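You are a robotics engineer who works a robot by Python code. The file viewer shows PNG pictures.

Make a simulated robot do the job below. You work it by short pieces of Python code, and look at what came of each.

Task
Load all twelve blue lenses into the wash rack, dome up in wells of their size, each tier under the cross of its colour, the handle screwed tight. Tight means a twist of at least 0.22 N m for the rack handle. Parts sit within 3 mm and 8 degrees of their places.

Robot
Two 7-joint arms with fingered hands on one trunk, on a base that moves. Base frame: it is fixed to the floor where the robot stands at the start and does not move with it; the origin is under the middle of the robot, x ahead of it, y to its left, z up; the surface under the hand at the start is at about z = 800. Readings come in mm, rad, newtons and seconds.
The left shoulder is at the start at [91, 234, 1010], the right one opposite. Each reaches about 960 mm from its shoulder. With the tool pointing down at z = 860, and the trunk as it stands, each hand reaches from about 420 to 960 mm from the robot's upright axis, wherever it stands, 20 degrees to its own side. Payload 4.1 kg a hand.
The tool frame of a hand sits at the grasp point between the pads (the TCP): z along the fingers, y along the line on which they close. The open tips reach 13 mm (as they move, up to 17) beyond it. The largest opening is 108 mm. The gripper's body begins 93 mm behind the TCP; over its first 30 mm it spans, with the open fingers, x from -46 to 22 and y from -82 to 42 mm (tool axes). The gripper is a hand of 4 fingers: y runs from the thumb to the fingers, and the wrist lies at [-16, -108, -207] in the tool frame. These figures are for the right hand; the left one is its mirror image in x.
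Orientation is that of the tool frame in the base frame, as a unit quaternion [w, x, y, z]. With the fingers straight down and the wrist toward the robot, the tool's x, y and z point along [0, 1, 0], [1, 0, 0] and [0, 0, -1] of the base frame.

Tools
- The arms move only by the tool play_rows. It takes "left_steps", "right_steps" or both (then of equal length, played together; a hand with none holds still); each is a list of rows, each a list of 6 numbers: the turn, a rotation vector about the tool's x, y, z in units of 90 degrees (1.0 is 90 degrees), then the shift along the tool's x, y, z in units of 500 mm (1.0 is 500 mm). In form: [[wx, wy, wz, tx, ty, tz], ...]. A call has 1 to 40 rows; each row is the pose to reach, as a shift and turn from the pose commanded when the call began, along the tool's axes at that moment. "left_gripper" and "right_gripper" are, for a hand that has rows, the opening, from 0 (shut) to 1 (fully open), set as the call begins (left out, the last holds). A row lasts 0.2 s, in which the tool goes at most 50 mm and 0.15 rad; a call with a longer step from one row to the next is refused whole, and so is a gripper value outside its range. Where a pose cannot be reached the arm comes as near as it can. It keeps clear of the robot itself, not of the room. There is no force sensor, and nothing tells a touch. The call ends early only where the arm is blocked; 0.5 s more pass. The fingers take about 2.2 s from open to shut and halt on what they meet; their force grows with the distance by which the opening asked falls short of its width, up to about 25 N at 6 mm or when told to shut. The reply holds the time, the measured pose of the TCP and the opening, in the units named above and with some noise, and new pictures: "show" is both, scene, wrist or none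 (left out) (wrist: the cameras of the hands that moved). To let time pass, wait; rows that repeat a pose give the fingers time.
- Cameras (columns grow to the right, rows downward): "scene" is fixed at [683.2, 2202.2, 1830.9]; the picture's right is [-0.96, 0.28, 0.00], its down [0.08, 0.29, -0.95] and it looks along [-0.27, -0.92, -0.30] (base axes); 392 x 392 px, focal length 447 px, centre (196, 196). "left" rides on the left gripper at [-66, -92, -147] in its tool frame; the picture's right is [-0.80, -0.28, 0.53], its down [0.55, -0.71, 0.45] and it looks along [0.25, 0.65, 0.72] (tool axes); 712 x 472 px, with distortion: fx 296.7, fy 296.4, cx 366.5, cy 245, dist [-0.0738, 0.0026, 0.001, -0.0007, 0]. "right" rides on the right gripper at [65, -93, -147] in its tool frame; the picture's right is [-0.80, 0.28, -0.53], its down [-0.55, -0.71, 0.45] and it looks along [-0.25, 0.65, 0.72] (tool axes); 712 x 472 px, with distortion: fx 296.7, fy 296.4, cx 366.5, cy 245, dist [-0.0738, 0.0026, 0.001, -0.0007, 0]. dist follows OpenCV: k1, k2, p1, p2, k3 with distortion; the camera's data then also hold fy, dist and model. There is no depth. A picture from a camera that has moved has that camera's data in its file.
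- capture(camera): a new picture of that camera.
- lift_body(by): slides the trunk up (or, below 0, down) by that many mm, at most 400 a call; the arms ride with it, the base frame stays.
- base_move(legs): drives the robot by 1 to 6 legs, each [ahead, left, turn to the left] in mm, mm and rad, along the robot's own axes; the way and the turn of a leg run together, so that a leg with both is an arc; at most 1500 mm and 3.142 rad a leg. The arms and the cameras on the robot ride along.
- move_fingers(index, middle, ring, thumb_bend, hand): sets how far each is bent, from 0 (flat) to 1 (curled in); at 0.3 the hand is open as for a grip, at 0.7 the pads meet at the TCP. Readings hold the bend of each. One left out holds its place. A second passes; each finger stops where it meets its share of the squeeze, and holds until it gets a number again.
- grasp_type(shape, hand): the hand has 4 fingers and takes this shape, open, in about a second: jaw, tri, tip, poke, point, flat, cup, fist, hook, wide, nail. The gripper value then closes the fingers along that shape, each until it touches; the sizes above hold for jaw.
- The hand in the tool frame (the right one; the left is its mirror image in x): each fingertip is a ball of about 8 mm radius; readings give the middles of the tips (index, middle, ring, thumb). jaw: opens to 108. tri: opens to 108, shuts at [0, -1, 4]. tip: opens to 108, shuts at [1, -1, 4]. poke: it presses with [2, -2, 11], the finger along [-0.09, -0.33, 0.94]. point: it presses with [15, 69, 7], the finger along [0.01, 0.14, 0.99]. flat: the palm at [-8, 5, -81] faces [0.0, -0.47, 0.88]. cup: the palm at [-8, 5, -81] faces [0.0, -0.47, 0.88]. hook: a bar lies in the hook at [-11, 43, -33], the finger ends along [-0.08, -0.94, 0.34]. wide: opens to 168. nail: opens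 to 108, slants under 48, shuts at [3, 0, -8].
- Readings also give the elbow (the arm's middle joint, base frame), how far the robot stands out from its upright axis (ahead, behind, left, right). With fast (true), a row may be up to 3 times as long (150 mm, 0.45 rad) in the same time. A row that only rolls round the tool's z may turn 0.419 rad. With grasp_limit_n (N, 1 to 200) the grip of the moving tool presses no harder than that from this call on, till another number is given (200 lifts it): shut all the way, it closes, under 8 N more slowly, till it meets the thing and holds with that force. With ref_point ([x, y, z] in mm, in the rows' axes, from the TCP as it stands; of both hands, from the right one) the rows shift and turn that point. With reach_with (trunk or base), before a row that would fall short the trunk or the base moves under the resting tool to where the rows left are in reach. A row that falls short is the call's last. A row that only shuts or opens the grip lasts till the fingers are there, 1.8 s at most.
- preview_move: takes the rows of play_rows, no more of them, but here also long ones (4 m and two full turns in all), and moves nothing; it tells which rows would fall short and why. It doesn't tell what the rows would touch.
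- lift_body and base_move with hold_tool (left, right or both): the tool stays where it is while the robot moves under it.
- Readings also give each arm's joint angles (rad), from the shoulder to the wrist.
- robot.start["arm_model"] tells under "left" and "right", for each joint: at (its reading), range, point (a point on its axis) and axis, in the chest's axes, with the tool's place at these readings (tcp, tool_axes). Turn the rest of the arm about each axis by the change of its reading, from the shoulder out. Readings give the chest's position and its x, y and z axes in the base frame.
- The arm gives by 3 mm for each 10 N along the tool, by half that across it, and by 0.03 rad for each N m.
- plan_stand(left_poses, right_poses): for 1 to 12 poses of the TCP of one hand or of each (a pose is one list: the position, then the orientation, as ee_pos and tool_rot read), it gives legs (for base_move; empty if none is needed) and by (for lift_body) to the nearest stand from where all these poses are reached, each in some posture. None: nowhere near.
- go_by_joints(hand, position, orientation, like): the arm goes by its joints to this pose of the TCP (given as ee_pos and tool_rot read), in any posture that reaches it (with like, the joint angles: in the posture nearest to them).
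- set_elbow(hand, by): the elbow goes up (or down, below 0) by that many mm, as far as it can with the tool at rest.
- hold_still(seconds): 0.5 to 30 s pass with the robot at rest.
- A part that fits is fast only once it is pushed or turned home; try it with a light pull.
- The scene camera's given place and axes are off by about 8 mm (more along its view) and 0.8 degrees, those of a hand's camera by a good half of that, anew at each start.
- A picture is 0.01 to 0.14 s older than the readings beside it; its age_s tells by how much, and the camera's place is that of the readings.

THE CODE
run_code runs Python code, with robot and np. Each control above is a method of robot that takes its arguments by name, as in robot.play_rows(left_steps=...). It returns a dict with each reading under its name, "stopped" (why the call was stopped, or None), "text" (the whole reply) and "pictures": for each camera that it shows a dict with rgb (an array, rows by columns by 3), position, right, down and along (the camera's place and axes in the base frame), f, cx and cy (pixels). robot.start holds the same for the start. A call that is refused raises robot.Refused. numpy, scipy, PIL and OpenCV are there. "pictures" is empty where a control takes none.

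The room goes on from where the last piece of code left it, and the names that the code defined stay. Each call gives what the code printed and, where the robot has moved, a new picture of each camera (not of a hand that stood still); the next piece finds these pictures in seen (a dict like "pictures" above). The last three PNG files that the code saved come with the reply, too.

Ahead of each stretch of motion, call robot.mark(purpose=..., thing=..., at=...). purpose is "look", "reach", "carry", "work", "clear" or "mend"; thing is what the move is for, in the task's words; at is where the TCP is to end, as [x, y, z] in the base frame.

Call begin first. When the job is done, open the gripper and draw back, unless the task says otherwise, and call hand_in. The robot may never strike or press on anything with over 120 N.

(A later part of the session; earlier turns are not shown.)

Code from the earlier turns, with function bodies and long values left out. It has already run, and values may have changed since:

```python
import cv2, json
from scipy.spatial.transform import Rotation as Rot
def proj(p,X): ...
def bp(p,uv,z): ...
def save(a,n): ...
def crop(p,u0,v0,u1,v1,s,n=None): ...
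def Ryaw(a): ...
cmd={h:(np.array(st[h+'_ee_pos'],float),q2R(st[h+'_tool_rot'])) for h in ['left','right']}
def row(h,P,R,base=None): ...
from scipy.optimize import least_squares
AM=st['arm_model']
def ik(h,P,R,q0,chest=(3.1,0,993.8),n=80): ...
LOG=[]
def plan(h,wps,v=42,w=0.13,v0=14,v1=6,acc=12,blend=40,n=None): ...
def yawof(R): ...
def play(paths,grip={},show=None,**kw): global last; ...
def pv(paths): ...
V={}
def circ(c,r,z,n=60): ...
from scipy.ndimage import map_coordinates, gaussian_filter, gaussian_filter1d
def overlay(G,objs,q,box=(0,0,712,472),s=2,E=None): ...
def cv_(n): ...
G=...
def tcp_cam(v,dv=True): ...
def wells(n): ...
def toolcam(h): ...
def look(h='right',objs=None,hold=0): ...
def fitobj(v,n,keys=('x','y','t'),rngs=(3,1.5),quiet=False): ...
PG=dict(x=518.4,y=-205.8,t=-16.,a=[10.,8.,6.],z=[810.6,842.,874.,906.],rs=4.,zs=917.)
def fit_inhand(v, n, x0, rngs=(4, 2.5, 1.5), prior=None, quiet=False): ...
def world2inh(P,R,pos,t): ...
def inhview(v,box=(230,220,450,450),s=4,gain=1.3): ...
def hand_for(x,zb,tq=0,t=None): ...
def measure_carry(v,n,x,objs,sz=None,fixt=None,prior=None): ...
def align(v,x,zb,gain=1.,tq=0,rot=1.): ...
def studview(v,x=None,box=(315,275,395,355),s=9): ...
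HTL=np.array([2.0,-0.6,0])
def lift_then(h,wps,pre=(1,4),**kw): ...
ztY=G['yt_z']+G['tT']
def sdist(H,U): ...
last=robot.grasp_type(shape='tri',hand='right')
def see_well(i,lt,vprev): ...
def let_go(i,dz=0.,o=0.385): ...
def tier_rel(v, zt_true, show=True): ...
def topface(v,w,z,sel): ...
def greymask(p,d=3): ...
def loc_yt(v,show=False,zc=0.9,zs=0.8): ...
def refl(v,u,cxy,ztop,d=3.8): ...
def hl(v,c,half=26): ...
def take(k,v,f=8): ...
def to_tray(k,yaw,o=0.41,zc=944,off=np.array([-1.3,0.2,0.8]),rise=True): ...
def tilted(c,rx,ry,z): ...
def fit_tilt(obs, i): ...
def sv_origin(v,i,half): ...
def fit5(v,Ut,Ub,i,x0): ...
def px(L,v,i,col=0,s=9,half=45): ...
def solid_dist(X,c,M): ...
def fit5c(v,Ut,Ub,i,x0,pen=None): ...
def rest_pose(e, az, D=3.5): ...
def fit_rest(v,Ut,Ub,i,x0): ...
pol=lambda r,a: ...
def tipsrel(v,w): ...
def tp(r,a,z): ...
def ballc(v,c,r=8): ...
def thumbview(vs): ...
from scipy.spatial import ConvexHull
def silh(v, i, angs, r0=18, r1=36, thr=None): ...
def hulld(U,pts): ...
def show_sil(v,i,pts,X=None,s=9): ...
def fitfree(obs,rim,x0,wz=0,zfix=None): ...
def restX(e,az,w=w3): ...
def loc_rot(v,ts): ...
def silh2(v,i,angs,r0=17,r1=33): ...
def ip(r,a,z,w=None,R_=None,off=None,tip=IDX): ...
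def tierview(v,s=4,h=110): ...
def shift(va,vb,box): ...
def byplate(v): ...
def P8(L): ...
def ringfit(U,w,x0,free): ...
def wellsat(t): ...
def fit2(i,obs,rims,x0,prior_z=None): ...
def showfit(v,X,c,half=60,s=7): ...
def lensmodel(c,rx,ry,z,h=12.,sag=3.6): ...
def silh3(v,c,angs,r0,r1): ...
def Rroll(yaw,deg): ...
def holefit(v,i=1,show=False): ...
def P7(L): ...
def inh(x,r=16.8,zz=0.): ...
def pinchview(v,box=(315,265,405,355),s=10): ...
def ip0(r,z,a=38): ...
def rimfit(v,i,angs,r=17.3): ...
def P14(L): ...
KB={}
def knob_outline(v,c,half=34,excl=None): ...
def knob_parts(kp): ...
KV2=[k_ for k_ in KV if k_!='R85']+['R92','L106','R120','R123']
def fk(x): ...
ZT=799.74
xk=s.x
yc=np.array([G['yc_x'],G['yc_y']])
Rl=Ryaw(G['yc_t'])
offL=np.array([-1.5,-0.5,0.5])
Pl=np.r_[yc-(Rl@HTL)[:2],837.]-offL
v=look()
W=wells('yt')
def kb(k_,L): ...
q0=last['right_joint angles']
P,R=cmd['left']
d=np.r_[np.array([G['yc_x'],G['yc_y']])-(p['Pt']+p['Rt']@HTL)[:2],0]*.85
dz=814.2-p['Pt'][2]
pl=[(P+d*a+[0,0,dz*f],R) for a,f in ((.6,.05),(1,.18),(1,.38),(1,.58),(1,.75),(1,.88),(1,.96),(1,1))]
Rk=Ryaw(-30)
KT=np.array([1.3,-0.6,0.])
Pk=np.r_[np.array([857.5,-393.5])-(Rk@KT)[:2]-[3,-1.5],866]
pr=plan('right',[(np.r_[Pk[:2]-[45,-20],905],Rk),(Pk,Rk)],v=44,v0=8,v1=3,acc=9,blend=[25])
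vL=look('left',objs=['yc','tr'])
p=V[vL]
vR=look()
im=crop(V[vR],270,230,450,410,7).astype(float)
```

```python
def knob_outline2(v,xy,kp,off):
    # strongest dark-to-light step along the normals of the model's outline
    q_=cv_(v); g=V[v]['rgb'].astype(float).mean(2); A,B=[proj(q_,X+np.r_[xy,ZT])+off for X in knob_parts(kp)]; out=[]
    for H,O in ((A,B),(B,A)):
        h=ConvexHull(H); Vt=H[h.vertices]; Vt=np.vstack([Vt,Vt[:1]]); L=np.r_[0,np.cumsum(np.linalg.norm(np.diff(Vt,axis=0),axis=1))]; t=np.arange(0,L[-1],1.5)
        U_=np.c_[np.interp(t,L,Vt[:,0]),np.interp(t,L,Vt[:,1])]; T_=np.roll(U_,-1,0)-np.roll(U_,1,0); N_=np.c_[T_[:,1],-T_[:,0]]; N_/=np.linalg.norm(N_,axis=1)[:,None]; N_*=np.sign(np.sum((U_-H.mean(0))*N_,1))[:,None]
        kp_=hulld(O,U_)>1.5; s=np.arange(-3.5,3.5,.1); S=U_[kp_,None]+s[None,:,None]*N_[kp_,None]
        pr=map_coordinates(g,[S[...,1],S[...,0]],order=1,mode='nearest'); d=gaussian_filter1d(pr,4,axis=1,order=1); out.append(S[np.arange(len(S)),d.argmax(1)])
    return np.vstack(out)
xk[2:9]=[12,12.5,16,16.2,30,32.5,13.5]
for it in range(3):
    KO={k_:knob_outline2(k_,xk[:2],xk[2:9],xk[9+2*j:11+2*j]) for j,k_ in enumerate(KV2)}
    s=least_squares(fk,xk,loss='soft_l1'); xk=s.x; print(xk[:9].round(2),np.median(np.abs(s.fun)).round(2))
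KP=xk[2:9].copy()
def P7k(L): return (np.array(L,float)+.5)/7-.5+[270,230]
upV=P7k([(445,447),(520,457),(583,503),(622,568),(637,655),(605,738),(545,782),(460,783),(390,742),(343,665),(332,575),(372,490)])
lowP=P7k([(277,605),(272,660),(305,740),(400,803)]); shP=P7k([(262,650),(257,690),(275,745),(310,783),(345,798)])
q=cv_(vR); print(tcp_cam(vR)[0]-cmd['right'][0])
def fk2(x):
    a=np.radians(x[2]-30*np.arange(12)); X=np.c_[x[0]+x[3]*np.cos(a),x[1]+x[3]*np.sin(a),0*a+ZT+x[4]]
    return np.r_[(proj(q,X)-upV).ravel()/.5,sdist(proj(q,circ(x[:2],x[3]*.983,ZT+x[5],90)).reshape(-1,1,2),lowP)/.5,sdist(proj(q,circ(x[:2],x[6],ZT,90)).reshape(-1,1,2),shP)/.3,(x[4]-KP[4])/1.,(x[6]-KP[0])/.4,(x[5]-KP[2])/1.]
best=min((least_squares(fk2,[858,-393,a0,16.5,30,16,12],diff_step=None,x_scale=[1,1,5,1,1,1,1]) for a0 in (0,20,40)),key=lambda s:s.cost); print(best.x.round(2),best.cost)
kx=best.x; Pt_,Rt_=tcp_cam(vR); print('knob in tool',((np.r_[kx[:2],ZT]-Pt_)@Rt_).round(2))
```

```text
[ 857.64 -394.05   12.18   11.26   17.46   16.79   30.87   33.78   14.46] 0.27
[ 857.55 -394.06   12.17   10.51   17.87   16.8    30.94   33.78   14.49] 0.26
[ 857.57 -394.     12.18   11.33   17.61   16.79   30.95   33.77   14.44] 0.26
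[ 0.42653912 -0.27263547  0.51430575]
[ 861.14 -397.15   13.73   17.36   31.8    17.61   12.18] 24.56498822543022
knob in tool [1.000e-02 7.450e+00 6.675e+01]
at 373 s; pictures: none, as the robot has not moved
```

```python
P,R=cmd['left']; Pl=P+R@np.array([0.6,0.3,0])+[0,0,0.4]
P,Rk=cmd['right']; Pk=P+Rk@np.array([-1.2,7.2,0]); Pk[2]=830.0
pr=[(np.r_[P[:2]+(Pk[:2]-P[:2])*a,P[2]+(Pk[2]-P[2])*f],Rk) for a,f in ((.45,.07),(.85,.2),(1,.42),(1,.66),(1,.85),(1,.96),(1,1))]
robot.mark(purpose='reach',thing='yellow cross and rack handle',at=list(np.round(Pk,1)))
play({'left':[(Pl,cmd['left'][1])]*7,'right':pr},grip={'left':0},grasp_limit_n=12); print(last['left_fingertips'],last['right_fingertips'])
vL=look('left'); p=V[vL]
x=world2inh(V['L187']['Pt']+(Pl-V['L187']['cmd'][0]),V['L187']['Rt'],np.r_[G['yc_x'],G['yc_y'],ZT],G['yc_t']); print(x.round(2))
xc=fit_inhand(vL,'yc',x,prior=[3,3,.7,3,3,8]); save(inhview(vL,(290,200,530,450),4),'b.png')
vR=look(); im=crop(V[vR],290,240,430,400,8).astype(float); save((255*(im/255)**.6).astype(np.uint8),'a.png')
```

```text
left t 375.8 pos [497.7 443.3 814.7] yaw 9.2 err [-2.3 -3.7  1.4] rot(mrad) [ 2. -1.  2.] grip 28.7 tri q [ 0.86  1.94 -1.15  2.44  0.9  -0.84  1.32]
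right t 375.8 pos [ 858.9 -397.9  831. ] yaw -30.2 err [-1.1  0.2  1. ] rot(mrad) [ 3.  2. -3.] grip 46.9 tri q [ 1.59  0.89 -1.65  0.67 -1.61  1.   -2.42]
{"left joints allow a turn about the tool's z of": [4.014, -1.745], "right joints allow a turn about the tool's z of": [0.698, -0.349]}
[[-9.6, 19.5, 3.9], [8.5, 21.1, 4.3], [27.5, -3.6, -70.8], [2.5, -24.2, 3.2]] [[11.0, 32.0, 4.0], [-9.6, 31.0, 3.8], [-26.7, -8.1, -60.0], [-2.7, -32.3, 2.4]]
[ 2.390e+00  2.100e-01 -1.417e+01  2.000e-02  1.200e-01 -9.007e+01]
L189 yc in hand [  3.05   2.58 -13.8   -0.11  -0.85 -92.33] sd [0.15 0.19 0.25 0.36 0.48 0.11] 59
at 376 s; pictures: scene, right, left, b.png, a.png
```

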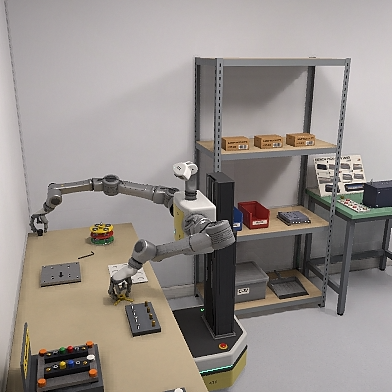

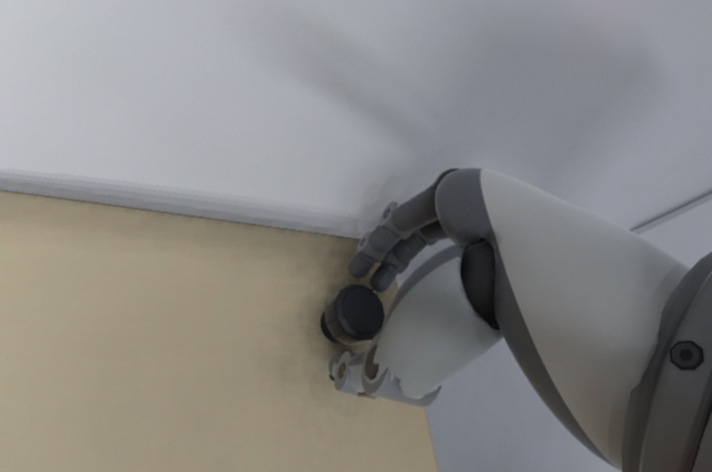

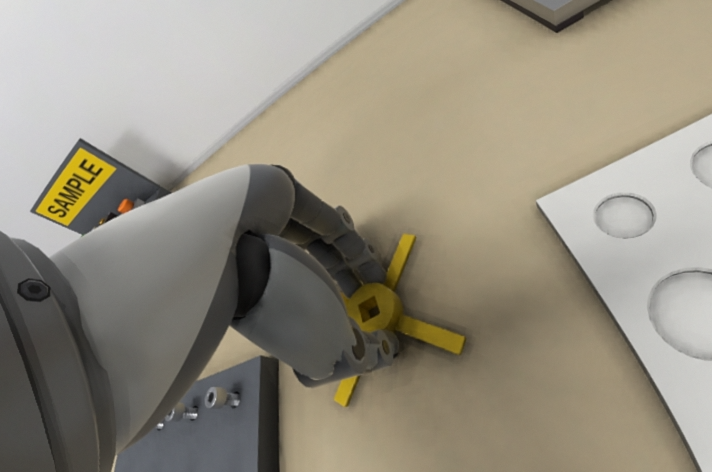

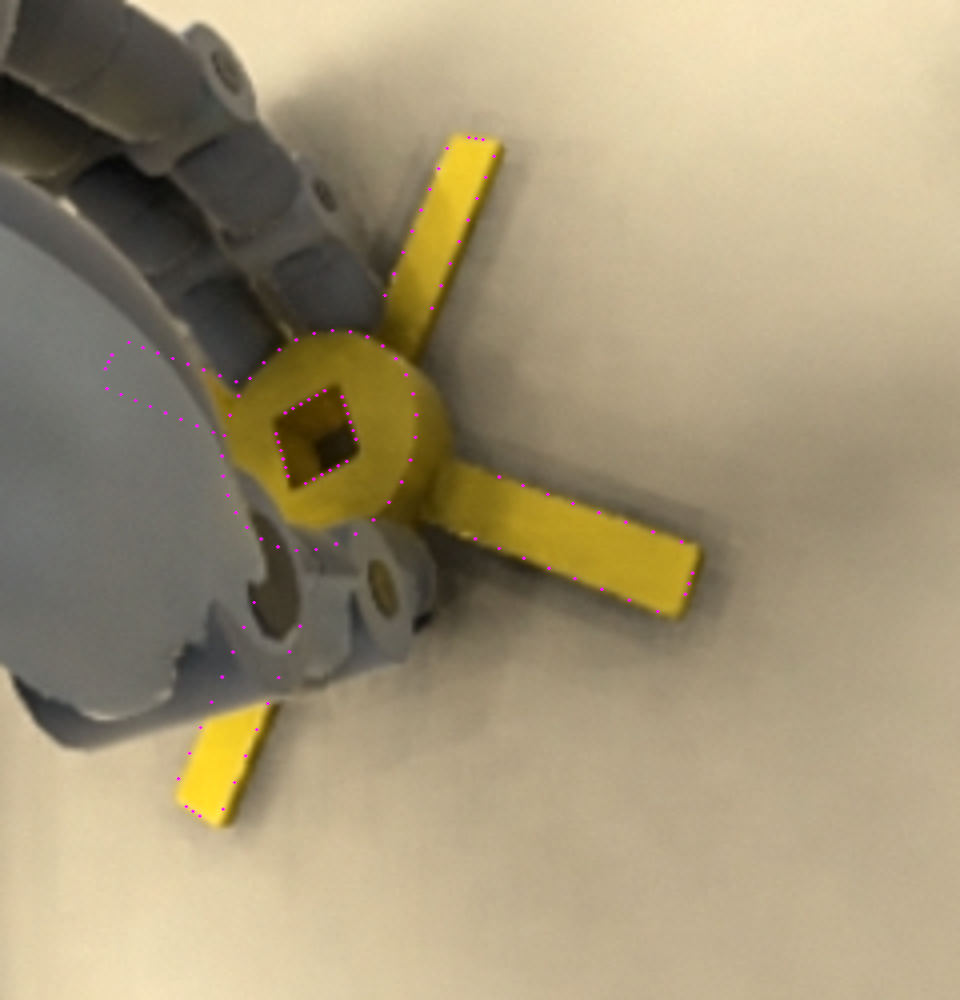

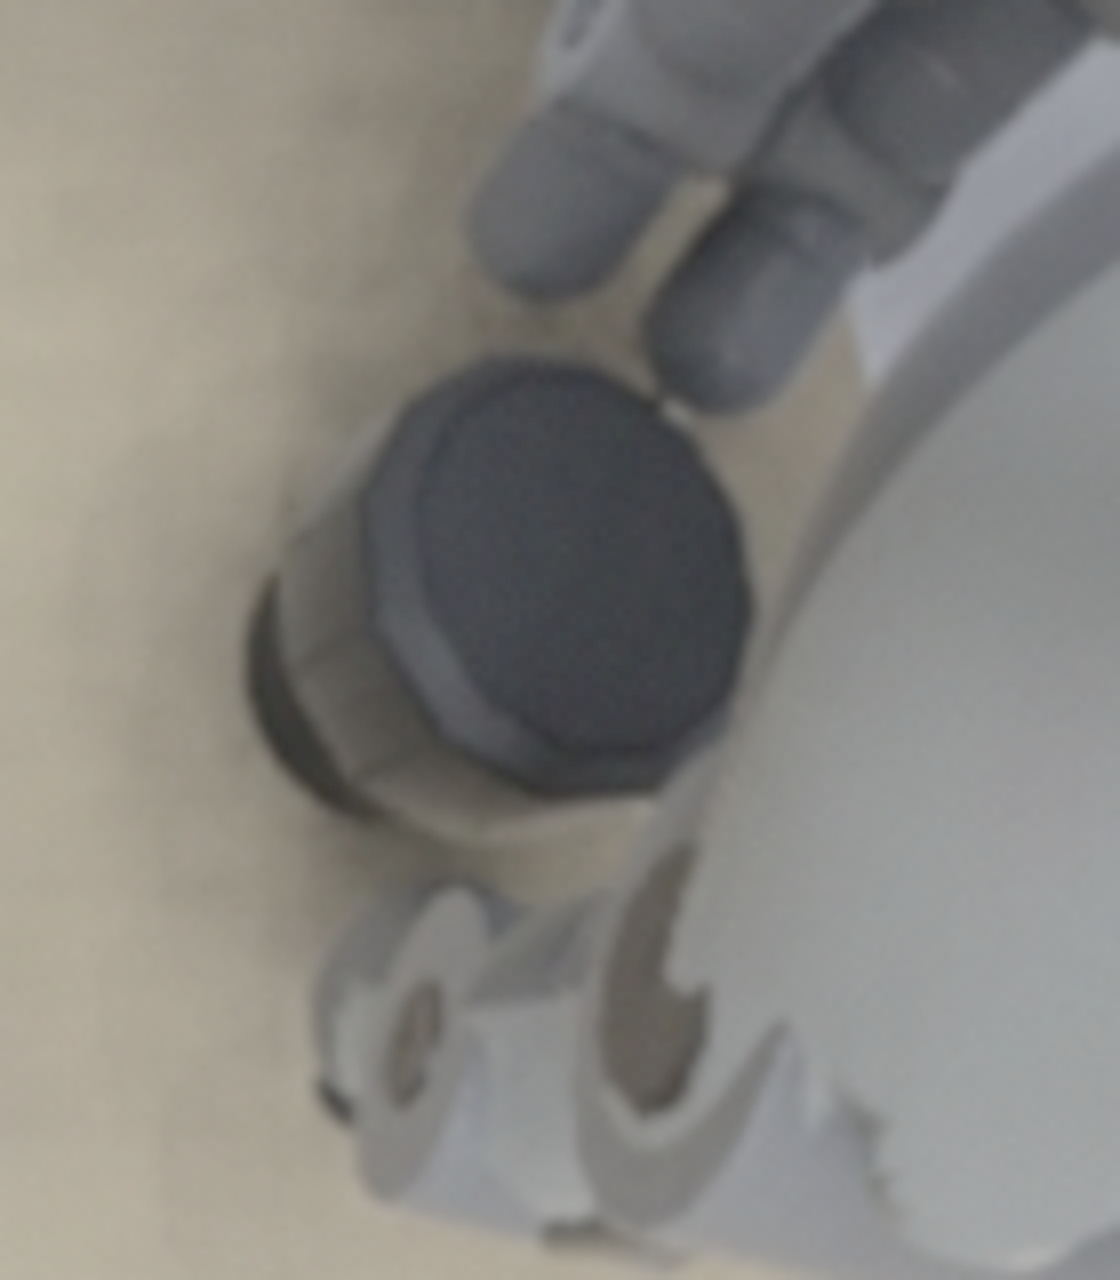

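```python
vK1,vK2='R188',vR; print(vK2)
def P8k(L): return (np.array(L,float)+.5)/8-.5+[290,240]
up2=P8k([(492,355),(595,362),(np.nan,np.nan),(np.nan,np.nan),(753,612),(np.nan,np.nan),(652,795),(540,795),(440,742),(375,625),(362,500),(410,405)])
low2=P8k([(283,560),(296,668),(355,785),(470,842)]); sh2=P8k([(262,595),(248,650),(258,710),(300,775),(360,818)])
top2_=P8k([(500,385),(440,450),(418,540),(440,620),(490,700),(560,745),(640,748),(738,560),(700,450),(640,385)])
TCr=toolcam('right')
def fk3(x):
    # x: tool-frame x,y,z(bottom) in view 2, angle, r2,h3,h2,r1,r3,h4, then the error of the hand's shift between the views
    r=[]; P1,R1=tcp_cam(vK1); P2,R2=tcp_cam(vK2); c2=x[:3]; c1=(P2+R2@c2-P1)@R1+x[10:13]
    def ring(c,rr,h,n=12,a0=0): a=np.radians(x[3]+a0+360/n*np.arange(n)); return c+np.c_[rr*np.cos(a),rr*np.sin(a),0*a-h]
    r.append(np.nan_to_num(proj(TCr,ring(c2,x[4],x[5]))-up2).ravel()/.5); r.append((proj(TCr,ring(c1,x[4],x[5]))-upV).ravel()/.6)
    r.append((proj(TCr,ring(c2,x[4],x[6]))[[10,9,8,7]]-low2).ravel()/.6)
    r.append(sdist(proj(TCr,ring(c2,x[7],0,90)).reshape(-1,1,2),sh2)/.3); r.append(sdist(proj(TCr,ring(c1,x[7],0,90)).reshape(-1,1,2),shP)/.3)
    r.append(sdist(proj(TCr,ring(c2,x[8],x[9],90)).reshape(-1,1,2),top2_)/.5)
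    r.append(np.r_[x[10:13]/.8,(x[2]-(P2[2]-ZT))/.8,(x[5]-KP[4])/.7,(x[7]-KP[0])/.3,(x[9]-KP[5])/.7])
    return np.concatenate(r)
best=min((least_squares(fk3,[1,0,31,a0,17,31,17.5,12.2,14.4,33.8,.1,.1,.1],loss='soft_l1') for a0 in (20,40,60,80)),key=lambda s:s.cost); ky=best.x; print(ky.round(2),best.cost,np.abs(best.fun).mean(), tcp_cam(vK2)[0])
KS=dict(r2=ky[4],h3=ky[5],h2=ky[6],r1=ky[7],r3=ky[8],h4=ky[9])
def kmodel(x):
    # x: bottom centre (tool), rx, ry (deg), angle
    M=Rot.from_rotvec(np.radians([x[3],x[4],0])).as_matrix()
    def ring(rr,h,n): a=np.radians(x[5]+360/n*np.arange(n)); return x[:3]+np.c_[rr*np.cos(a),rr*np.sin(a),0*a-h]@M.T
    return ring(KS['r2'],KS['h3'],12),ring(KS['r2'],KS['h2'],12),ring(KS['r1'],0,36),ring(KS['r3'],KS['h4'],36)
def kview(v,x,box=(305,265,405,365),s=9,post=False,gam=.6):
    im=crop(V[v],*box,s).astype(float); im=(255*(im/255)**gam).astype(np.uint8)
    L=[(proj(TCr,X),c) for X,c in zip(kmodel(x),((255,0,0),(0,0,255),(0,255,0),(255,0,255)))]
    if post: L+=[(proj(cv_(v),circ((PG['x'],PG['y']),r_,z_,36)),(0,255,255)) for r_,z_ in post]
    for U_,c in L:
        for u in (U_-box[:2]+.5)*s-.5: cv2.circle(im,tuple(np.round(u*16).astype(int)),24,c,-1,cv2.LINE_AA,4)
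    return im
xK=np.r_[ky[:3],0,0,ky[3]]; save(kview(vK2,xK,s=12),'a.png')
```

```text
R190
[ 1.46  0.07 30.79 46.58 17.47 30.91 17.55 12.18 14.32 33.78 -0.42  2.31
 -0.42] 34.42850697586873 0.8323737770988888 [ 858.60029831 -397.08630164  830.50311905]
at 376 s; pictures: a.png
```

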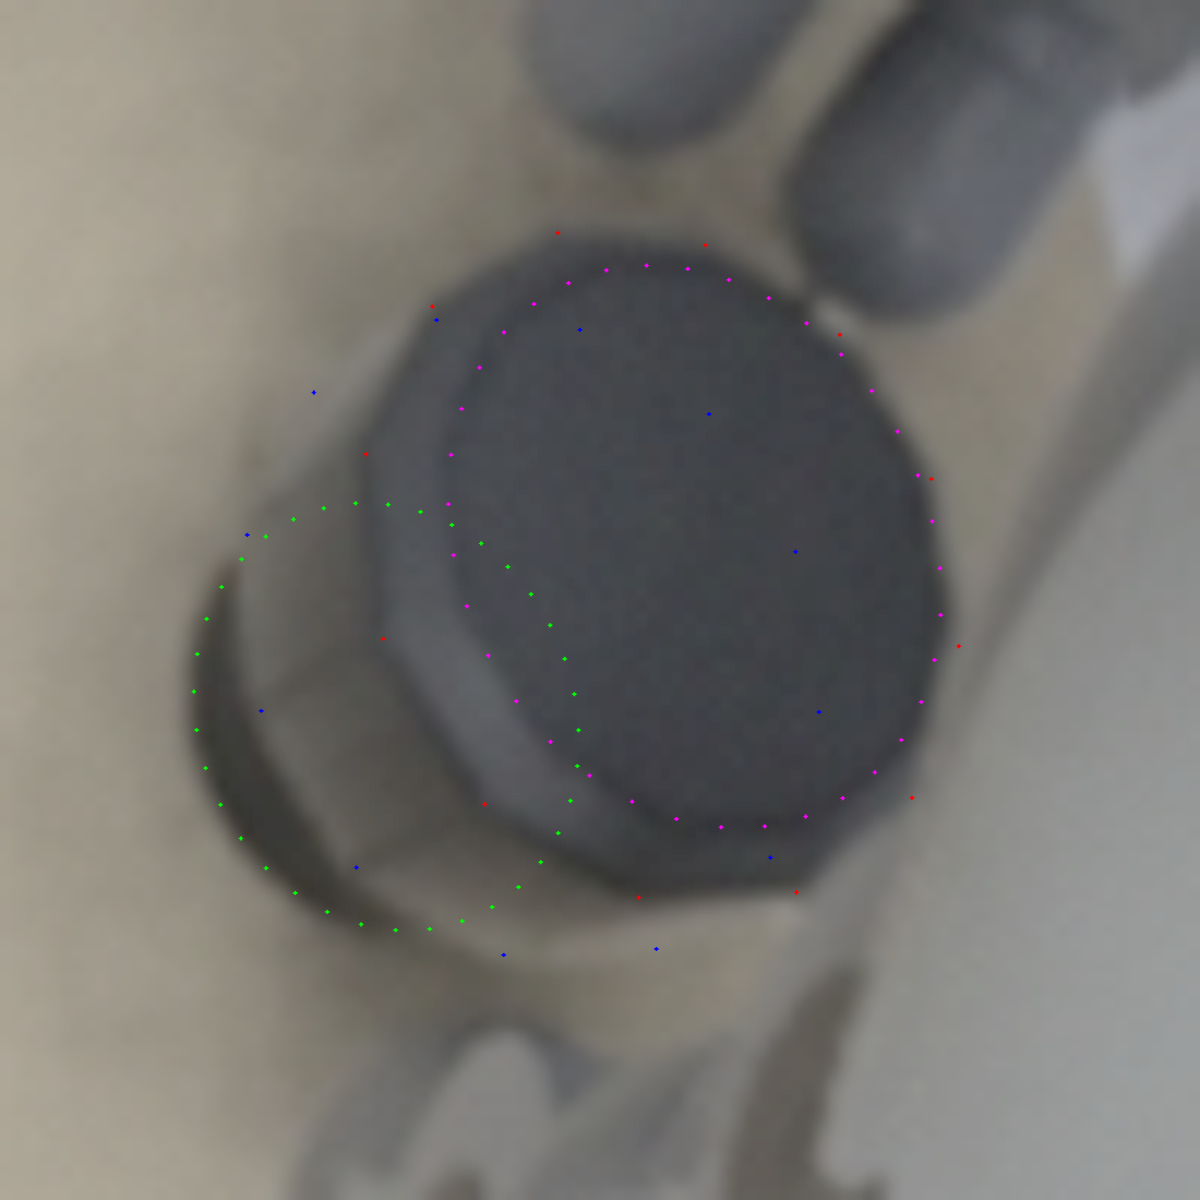

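```python
xg=xc.copy(); xg[1]=1.2; xg[0]=2.7
Ph,Rh=hand_for(xg,923.); Ph=Ph-np.array([-0.5,-1.3,0.5]); print(Ph,yawof(Rh))
P,R=cmd['left']; Rh=Ryaw(yawof(Rh))
robot.mark(purpose='carry',thing='yellow cross',at=list(np.round(Ph-[0,0,26],1)))
mid=P[:2]+(Ph[:2]-P[:2])*0.62
pl=lift_then('left',[(np.r_[P[:2],868],R),(np.r_[mid,952],Ryaw(-4)),(np.r_[Ph[:2],952],Rh),(Ph,Rh)],pre=(1,4),v=44,v0=7,v1=1.5,acc=8,blend=[22,60,12])
print([tuple(a.round(0).tolist()) for a,b in pl])
assert pv({'left':pl,'right':[cmd['right']]}); play({'left':pl,'right':[cmd['right']]},grip={'right':0},grasp_limit_n=12); print(last['left_fingertips'],last['right_fingertips'])
vL=look('left'); xc=measure_carry(vL,'yc',xg,['yt'],prior=[3,3,.5,3,3,8])
save(np.hstack([inhview(vL,(290,200,530,450),4),overlay(G,['yt'],cv_(vL),(290,200,530,450),4)]),'b.png'); save(studview(vL,box=(335,265,425,355),s=11),'a.png')
vK3=look(); save(kview(vK3,xK),'c.png')
```

```text
[ 519.88627853 -206.99276177  936.33252879] -11.875434042826438
[(500.0, 447.0, 814.0), (500.0, 447.0, 817.0), (500.0, 447.0, 826.0), (500.0, 447.0, 842.0), (500.0, 441.0, 864.0), (501.0, 413.0, 875.0), (502.0, 376.0, 883.0), (503.0, 334.0, 891.0), (505.0, 292.0, 900.0), (506.0, 251.0, 909.0), (507.0, 209.0, 917.0), (508.0, 168.0, 926.0), (510.0, 126.0, 935.0), (511.0, 84.0, 943.0), (512.0, 42.0, 949.0), (514.0, -0.0, 952.0), (515.0, -43.0, 952.0), (516.0, -83.0, 952.0), (517.0, -118.0, 952.0), (518.0, -148.0, 952.0), (519.0, -172.0, 952.0), (519.0, -192.0, 952.0), (520.0, -205.0, 948.0), (520.0, -207.0, 940.0), (520.0, -207.0, 936.0)]
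25 rows left hand would fall short: row 14, 15, 16, 17, 18, 19, 20, 21, 22, 23, 24, 25 (row 14: joint 2 at its end (1 is at the shoulder); short by 41.0 mm and 0.017 rad; another posture of the arm reaches the last pose; with reach_with the robot looks for a place from which the rows are in reach)
left fingertips at the last pose, as now bent (base frame): [[536.0, -222.0, 934.0], [541.0, -205.0, 934.0], [520.0, -181.0, 1009.0], [495.0, -202.0, 935.0]]
right fingertips at the last pose, as now bent (base frame): [[891.0, -405.0, 828.0], [881.0, -421.0, 828.0], [838.0, -417.0, 892.0], [830.0, -384.0, 829.0]]
Traceback (most recent call last):
  File "code228", line 8, in <module>
    assert pv({'left':pl,'right':[cmd['right']]}); play({'left':pl,'right':[cmd['right']]},grip={'right':0},grasp_limit_n=12); print(last['left_fingertips'],last['right_fingertips'])
           ~~^^^^^^^^^^^^^^^^^^^^^^^^^^^^^^^^^^^^
AssertionError
at 376 s; pictures: scene
```

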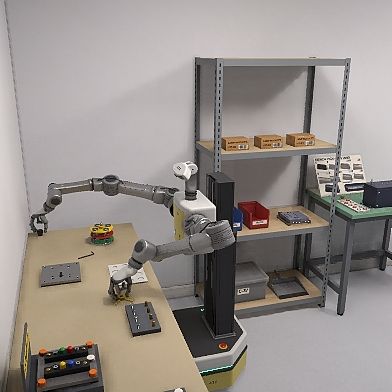

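```python
prev=None
for r in LOG:
    ql=tuple(r['left_joint angles'])
    if prev is None or np.abs(np.array(ql)-prev).max()>0.15: print(r['time_s'],np.round(r['left_ee_pos']),ql,np.round(r['left_elbow']),np.round(r['chest position']))
    prev=np.array(ql)
print(AM['left']['range'])
def pvs(paths):
    N=max(len(p) for p in paths.values()); a={h+'_steps':[row(h,P_,R_) for P_,R_ in list(p)+[p[-1]]*(N-len(p))] for h,p in paths.items()}
    t=robot.preview_move(**a)['text']; return t.split('\n')[0][:230]
for xm,ym,yawm in ((560,100,-4),(600,150,-4),(640,200,-10),(520,60,-20),(580,100,-25),(580,100,10)):
    pl=lift_then('left',[(np.r_[P[:2],868],R),(np.r_[xm,ym,945],Ryaw(yawm)),(np.r_[Ph[:2],952],Rh),(Ph,Rh)],pre=(1,4),v=44,v0=7,v1=1.5,acc=8,blend=[22,120,12])
    print(xm,ym,yawm,pvs({'left':pl}))
```

```text
4.3 [ 557.  589. 1000.] (0.801, 1.883, -0.532, 1.775, 1.754, -1.14, 0.297) [ 113.  600. 1126.] [  3.   1. 994.]
94.0 [638. 378. 836.] (0.822, 1.388, -0.695, 2.068, 1.115, -1.196, 0.826) [246. 584. 989.] [  2.  -1. 993.]
103.5 [ 518. -210.  929.] (1.751, 0.265, -1.176, 1.878, 1.105, -1.707, 1.709) [ 463.  167. 1083.] [  3.  -2. 994.]
116.5 [598. 632. 899.] (0.965, 1.778, -0.962, 1.792, 1.3, -1.066, 0.93) [ 150.  607. 1092.] [  4.   2. 994.]
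219.1 [ 519. -208.  942.] (1.822, 0.318, -1.216, 1.887, 1.175, -1.611, 1.682) [ 459.  177. 1116.] [  4.  -2. 993.]
232.8 [558. 589. 929.] (1.084, 1.925, -1.04, 1.944, 1.513, -0.965, 0.667) [ 101.  602. 1128.] [  4.   2. 993.]
370.3 [499. 445. 838.] (0.915, 1.953, -1.112, 2.433, 1.011, -0.878, 1.257) [  93.  600. 1129.] [  3.   0. 993.]
[[-1.15192, 2.96706], [-0.40143, 2.56563], [-2.56563, 2.56563], [0.03491, 2.51327], [-2.86234, 2.86234], [-2.00713, 2.00713], [-3.00197, 3.00197]]
560 100 -4 every row is in reach
600 150 -4 every row is in reach
640 200 -10 every row is in reach
520 60 -20 left hand would fall short: row 14, 15, 16, 17, 18, 19, 20, 21, 22, 23, 24, 25 (row 14: joint 1, 2 at its end (1 is at the shoulder); short by 16.0 mm and 0.017 rad; another posture of the arm reaches the last pose; with reach_wit
580 100 -25 every row is in reach
580 100 10 every row is in reach
at 376 s; pictures: scene
```

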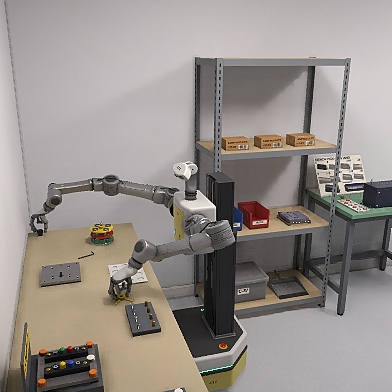

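```python
pl=lift_then('left',[(np.r_[P[:2],868],R),(np.r_[590,130,945],Ryaw(-3)),(np.r_[Ph[:2],952],Rh),(Ph,Rh)],pre=(1,4),v=44,v0=7,v1=1.5,acc=8,blend=[22,140,12])
print([tuple(a.round(0).tolist()) for a,b in pl])
assert pv({'left':pl,'right':[cmd['right']]}); play({'left':pl,'right':[cmd['right']]},grip={'right':0},grasp_limit_n=12); print(last['left_fingertips'],last['right_fingertips'])
vL=look('left'); xc=measure_carry(vL,'yc',xg,['yt'],prior=[3,3,.5,3,3,8])
save(np.hstack([inhview(vL,(290,200,530,450),4),overlay(G,['yt'],cv_(vL),(290,200,530,450),4)]),'b.png'); save(studview(vL,box=(335,265,425,355),s=11),'a.png')
vK3=look(); save(kview(vK3,xK),'c.png')
```

```text
[(500.0, 447.0, 814.0), (500.0, 447.0, 817.0), (500.0, 447.0, 826.0), (500.0, 447.0, 842.0), (502.0, 441.0, 865.0), (510.0, 413.0, 876.0), (520.0, 376.0, 885.0), (532.0, 336.0, 895.0), (543.0, 295.0, 905.0), (555.0, 255.0, 915.0), (564.0, 214.0, 924.0), (570.0, 172.0, 931.0), (574.0, 129.0, 938.0), (573.0, 86.0, 942.0), (570.0, 44.0, 946.0), (563.0, 1.0, 948.0), (554.0, -41.0, 949.0), (546.0, -82.0, 949.0), (539.0, -117.0, 950.0), (532.0, -147.0, 951.0), (527.0, -172.0, 951.0), (523.0, -191.0, 952.0), (520.0, -204.0, 949.0), (520.0, -207.0, 940.0), (520.0, -207.0, 936.0)]
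25 rows OK
left t 382.1 pos [ 518.4 -207.3  937.6] yaw -11.9 err [-1.5 -0.3  1.3] rot(mrad) [-4. -1. -1.] grip 27.0 tri q [ 1.81  0.29 -1.21  1.88  1.16 -1.66  1.73]
right t 382.1 pos [ 859.1 -397.4  831.4] yaw -30.0 err [-0.9  0.7  1.4] rot(mrad) [3. 2. 0.] grip 29.8 tri q [ 1.6   0.89 -1.66  0.68 -1.62  1.   -2.4 ]
{"left joints allow a turn about the tool's z of": [2.967, -1.396], "right joints allow a turn about the tool's z of": [0.524, -0.349]}
[[-9.6, 19.5, 3.9], [8.6, 21.6, 4.9], [27.5, -3.6, -70.8], [1.1, -22.8, 2.4]] [[9.2, 20.9, 4.3], [-8.5, 20.6, 4.6], [-28.0, -4.6, -71.6], [-1.2, -24.1, 3.2]]
L191 yc in hand [  2.89   2.45 -13.71   1.96  -0.52 -92.53] sd [0.14 0.18 0.24 0.33 0.41 0.13] 57
L191 true [ 520.2 -206.8  936.2] -cmd [ 0.4  0.2 -0.2] [-3.  -3.7 -0.7] sd [0.27 0.19 0.56 2.89 2.92 3.  ]
part: off post [-0.21  2.07] bottom z 922.4 turn err -0.25 tilt [ 1.6  -0.74]
at 382 s; pictures: scene, right, left, b.png, a.png, c.png
```

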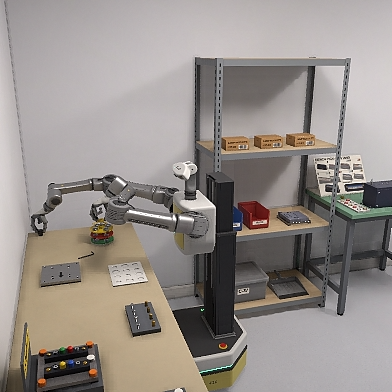

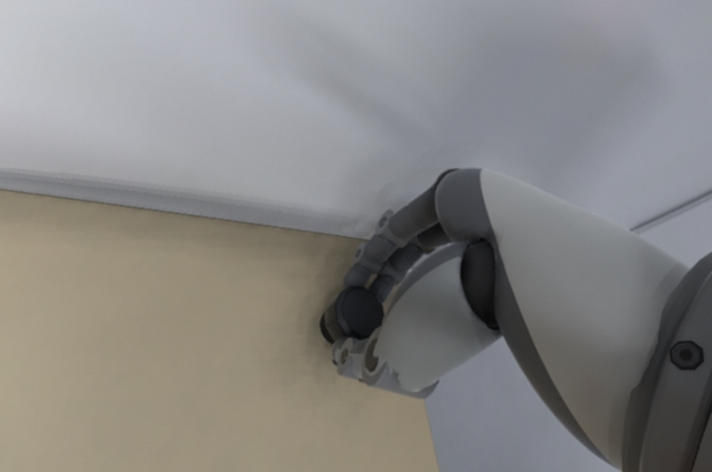

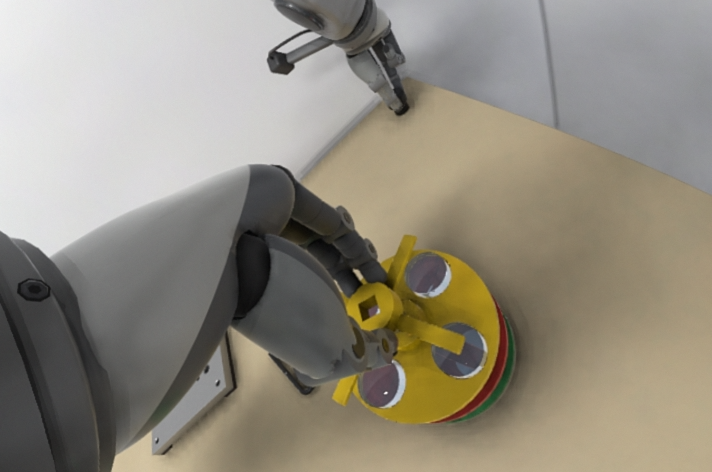

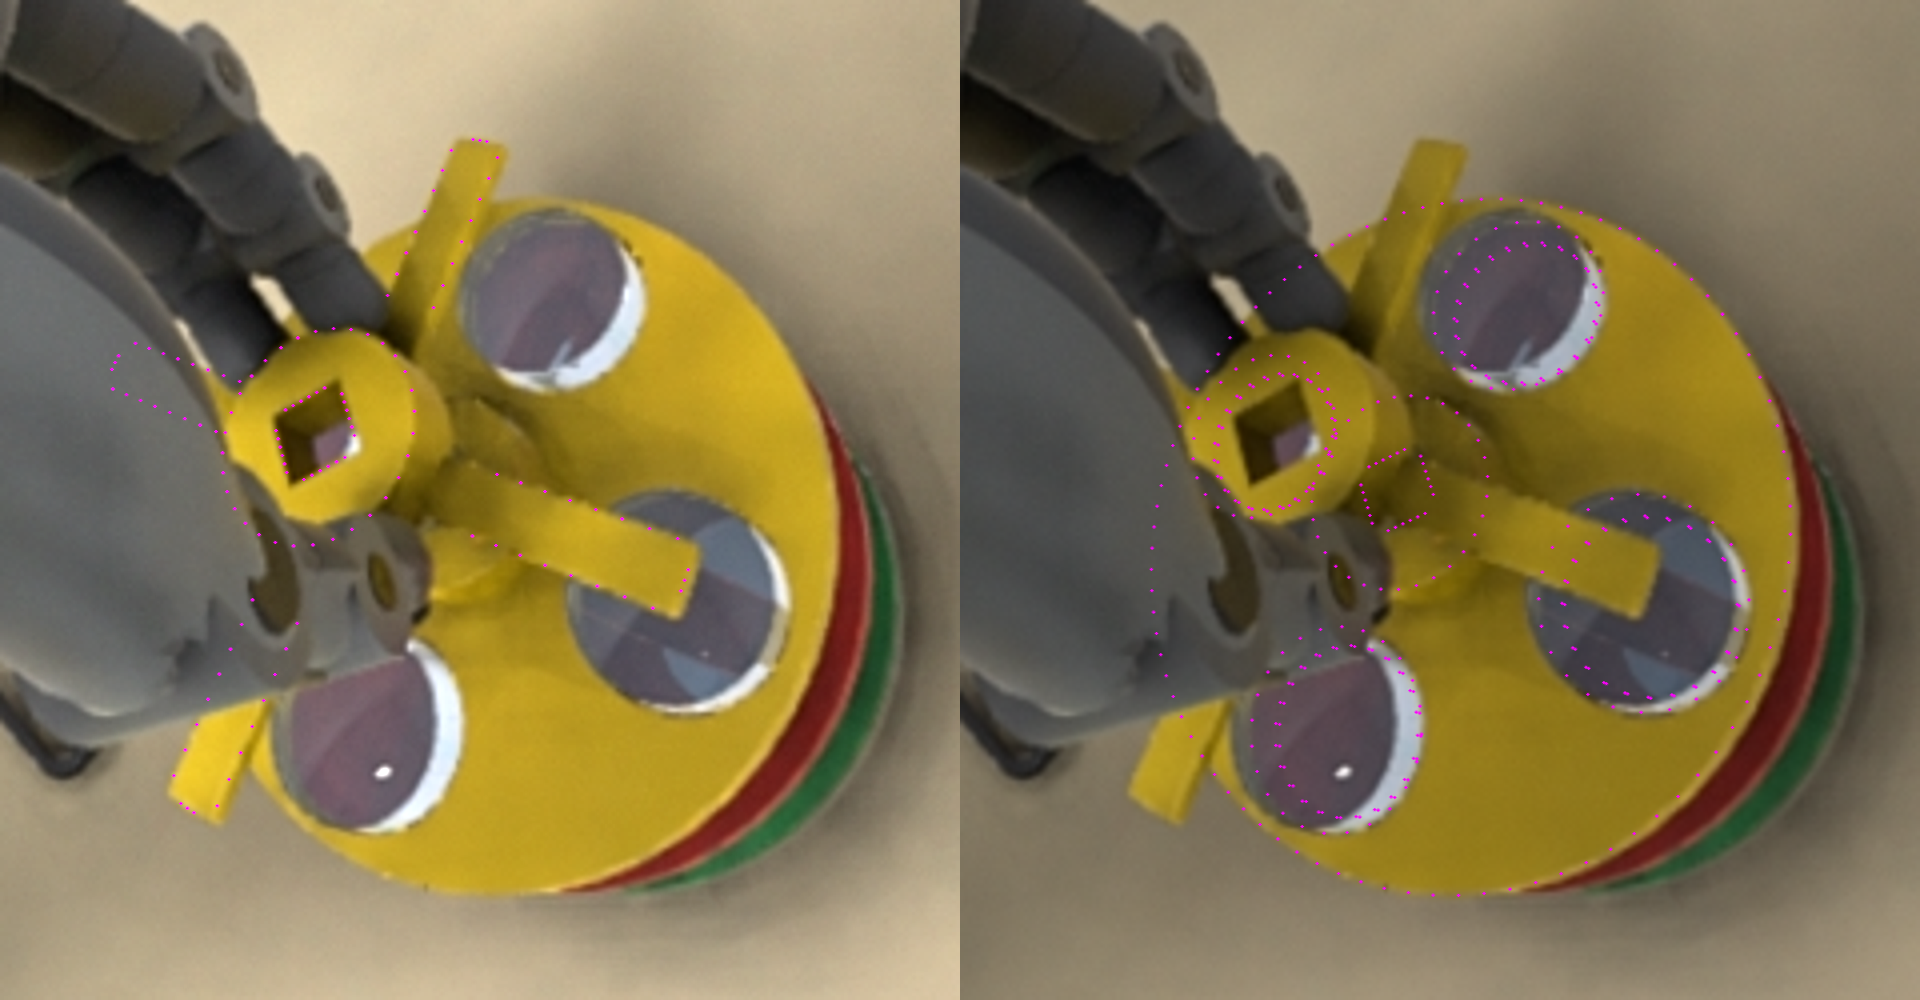

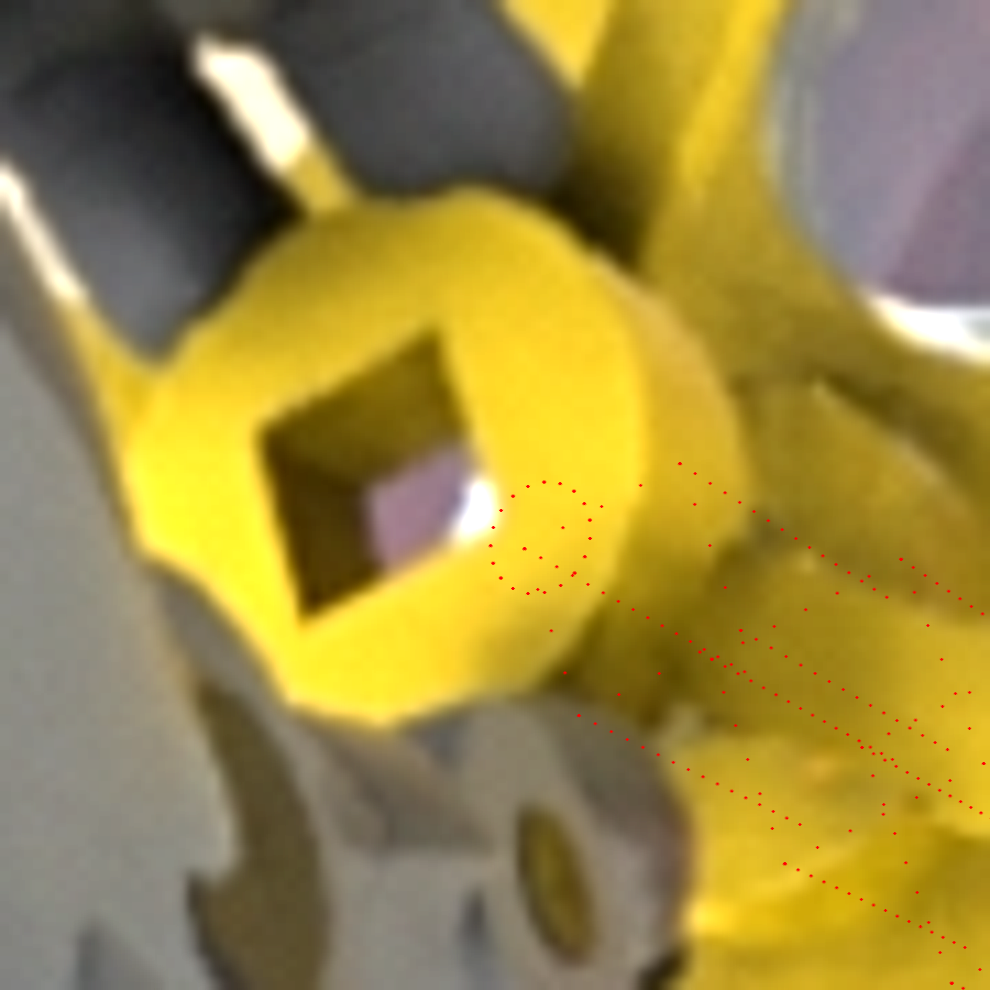

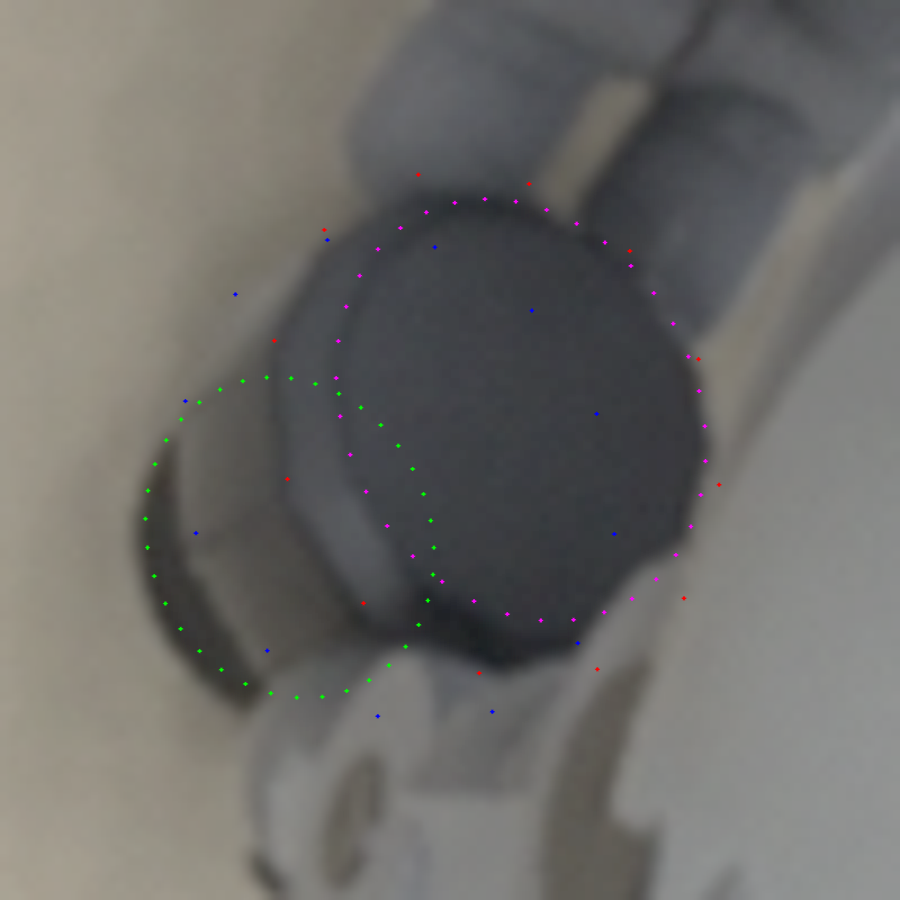

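```python
Pn,Rn=align(vL,xc,911.0,gain=0.85,rot=0.7); P,R=cmd['left']
play({'left':[(np.r_[Pn[:2],P[2]+(Pn[2]-P[2])*f],Rn) for f in (.05,.3,.62,.88,1)]})
vL=look('left'); xc=measure_carry(vL,'yc',xc,['yt'],prior=[1,1,.3,1,1,2])
save(np.hstack([inhview(vL,(290,200,530,450),4),overlay(G,['yt'],cv_(vL),(290,200,530,450),4)]),'b.png'); save(studview(vL,box=(335,265,425,355),s=11),'a.png')
```

```text
corr [ -0.14  -1.6  -11.35] [-0.52 -1.12  0.17]
left t 383.6 pos [ 519.6 -209.   927.1] yaw -11.9 err [-0.1 -0.4  2.1] rot(mrad) [ 3.  2. -3.] grip 27.0 tri q [ 1.8   0.29 -1.23  1.89  1.13 -1.66  1.75]
{"left joints allow a turn about the tool's z of": [2.967, -1.396]}
L193 yc in hand [  2.81   2.53 -13.66   2.25  -0.43 -92.4 ] sd [0.12 0.15 0.19 0.29 0.35 0.13] 60
L193 true [ 519.9 -208.3  927.4] -cmd [0.1 0.3 2.4] [ 4.8  1.5 -2.4] sd [0.48 0.18 0.79 2.91 2.77 3.  ]
part: off post [-0.47  0.56] bottom z 913.7 turn err -0.03 tilt [ 1.08 -0.64]
at 384 s; pictures: scene, left, b.png, a.png
```

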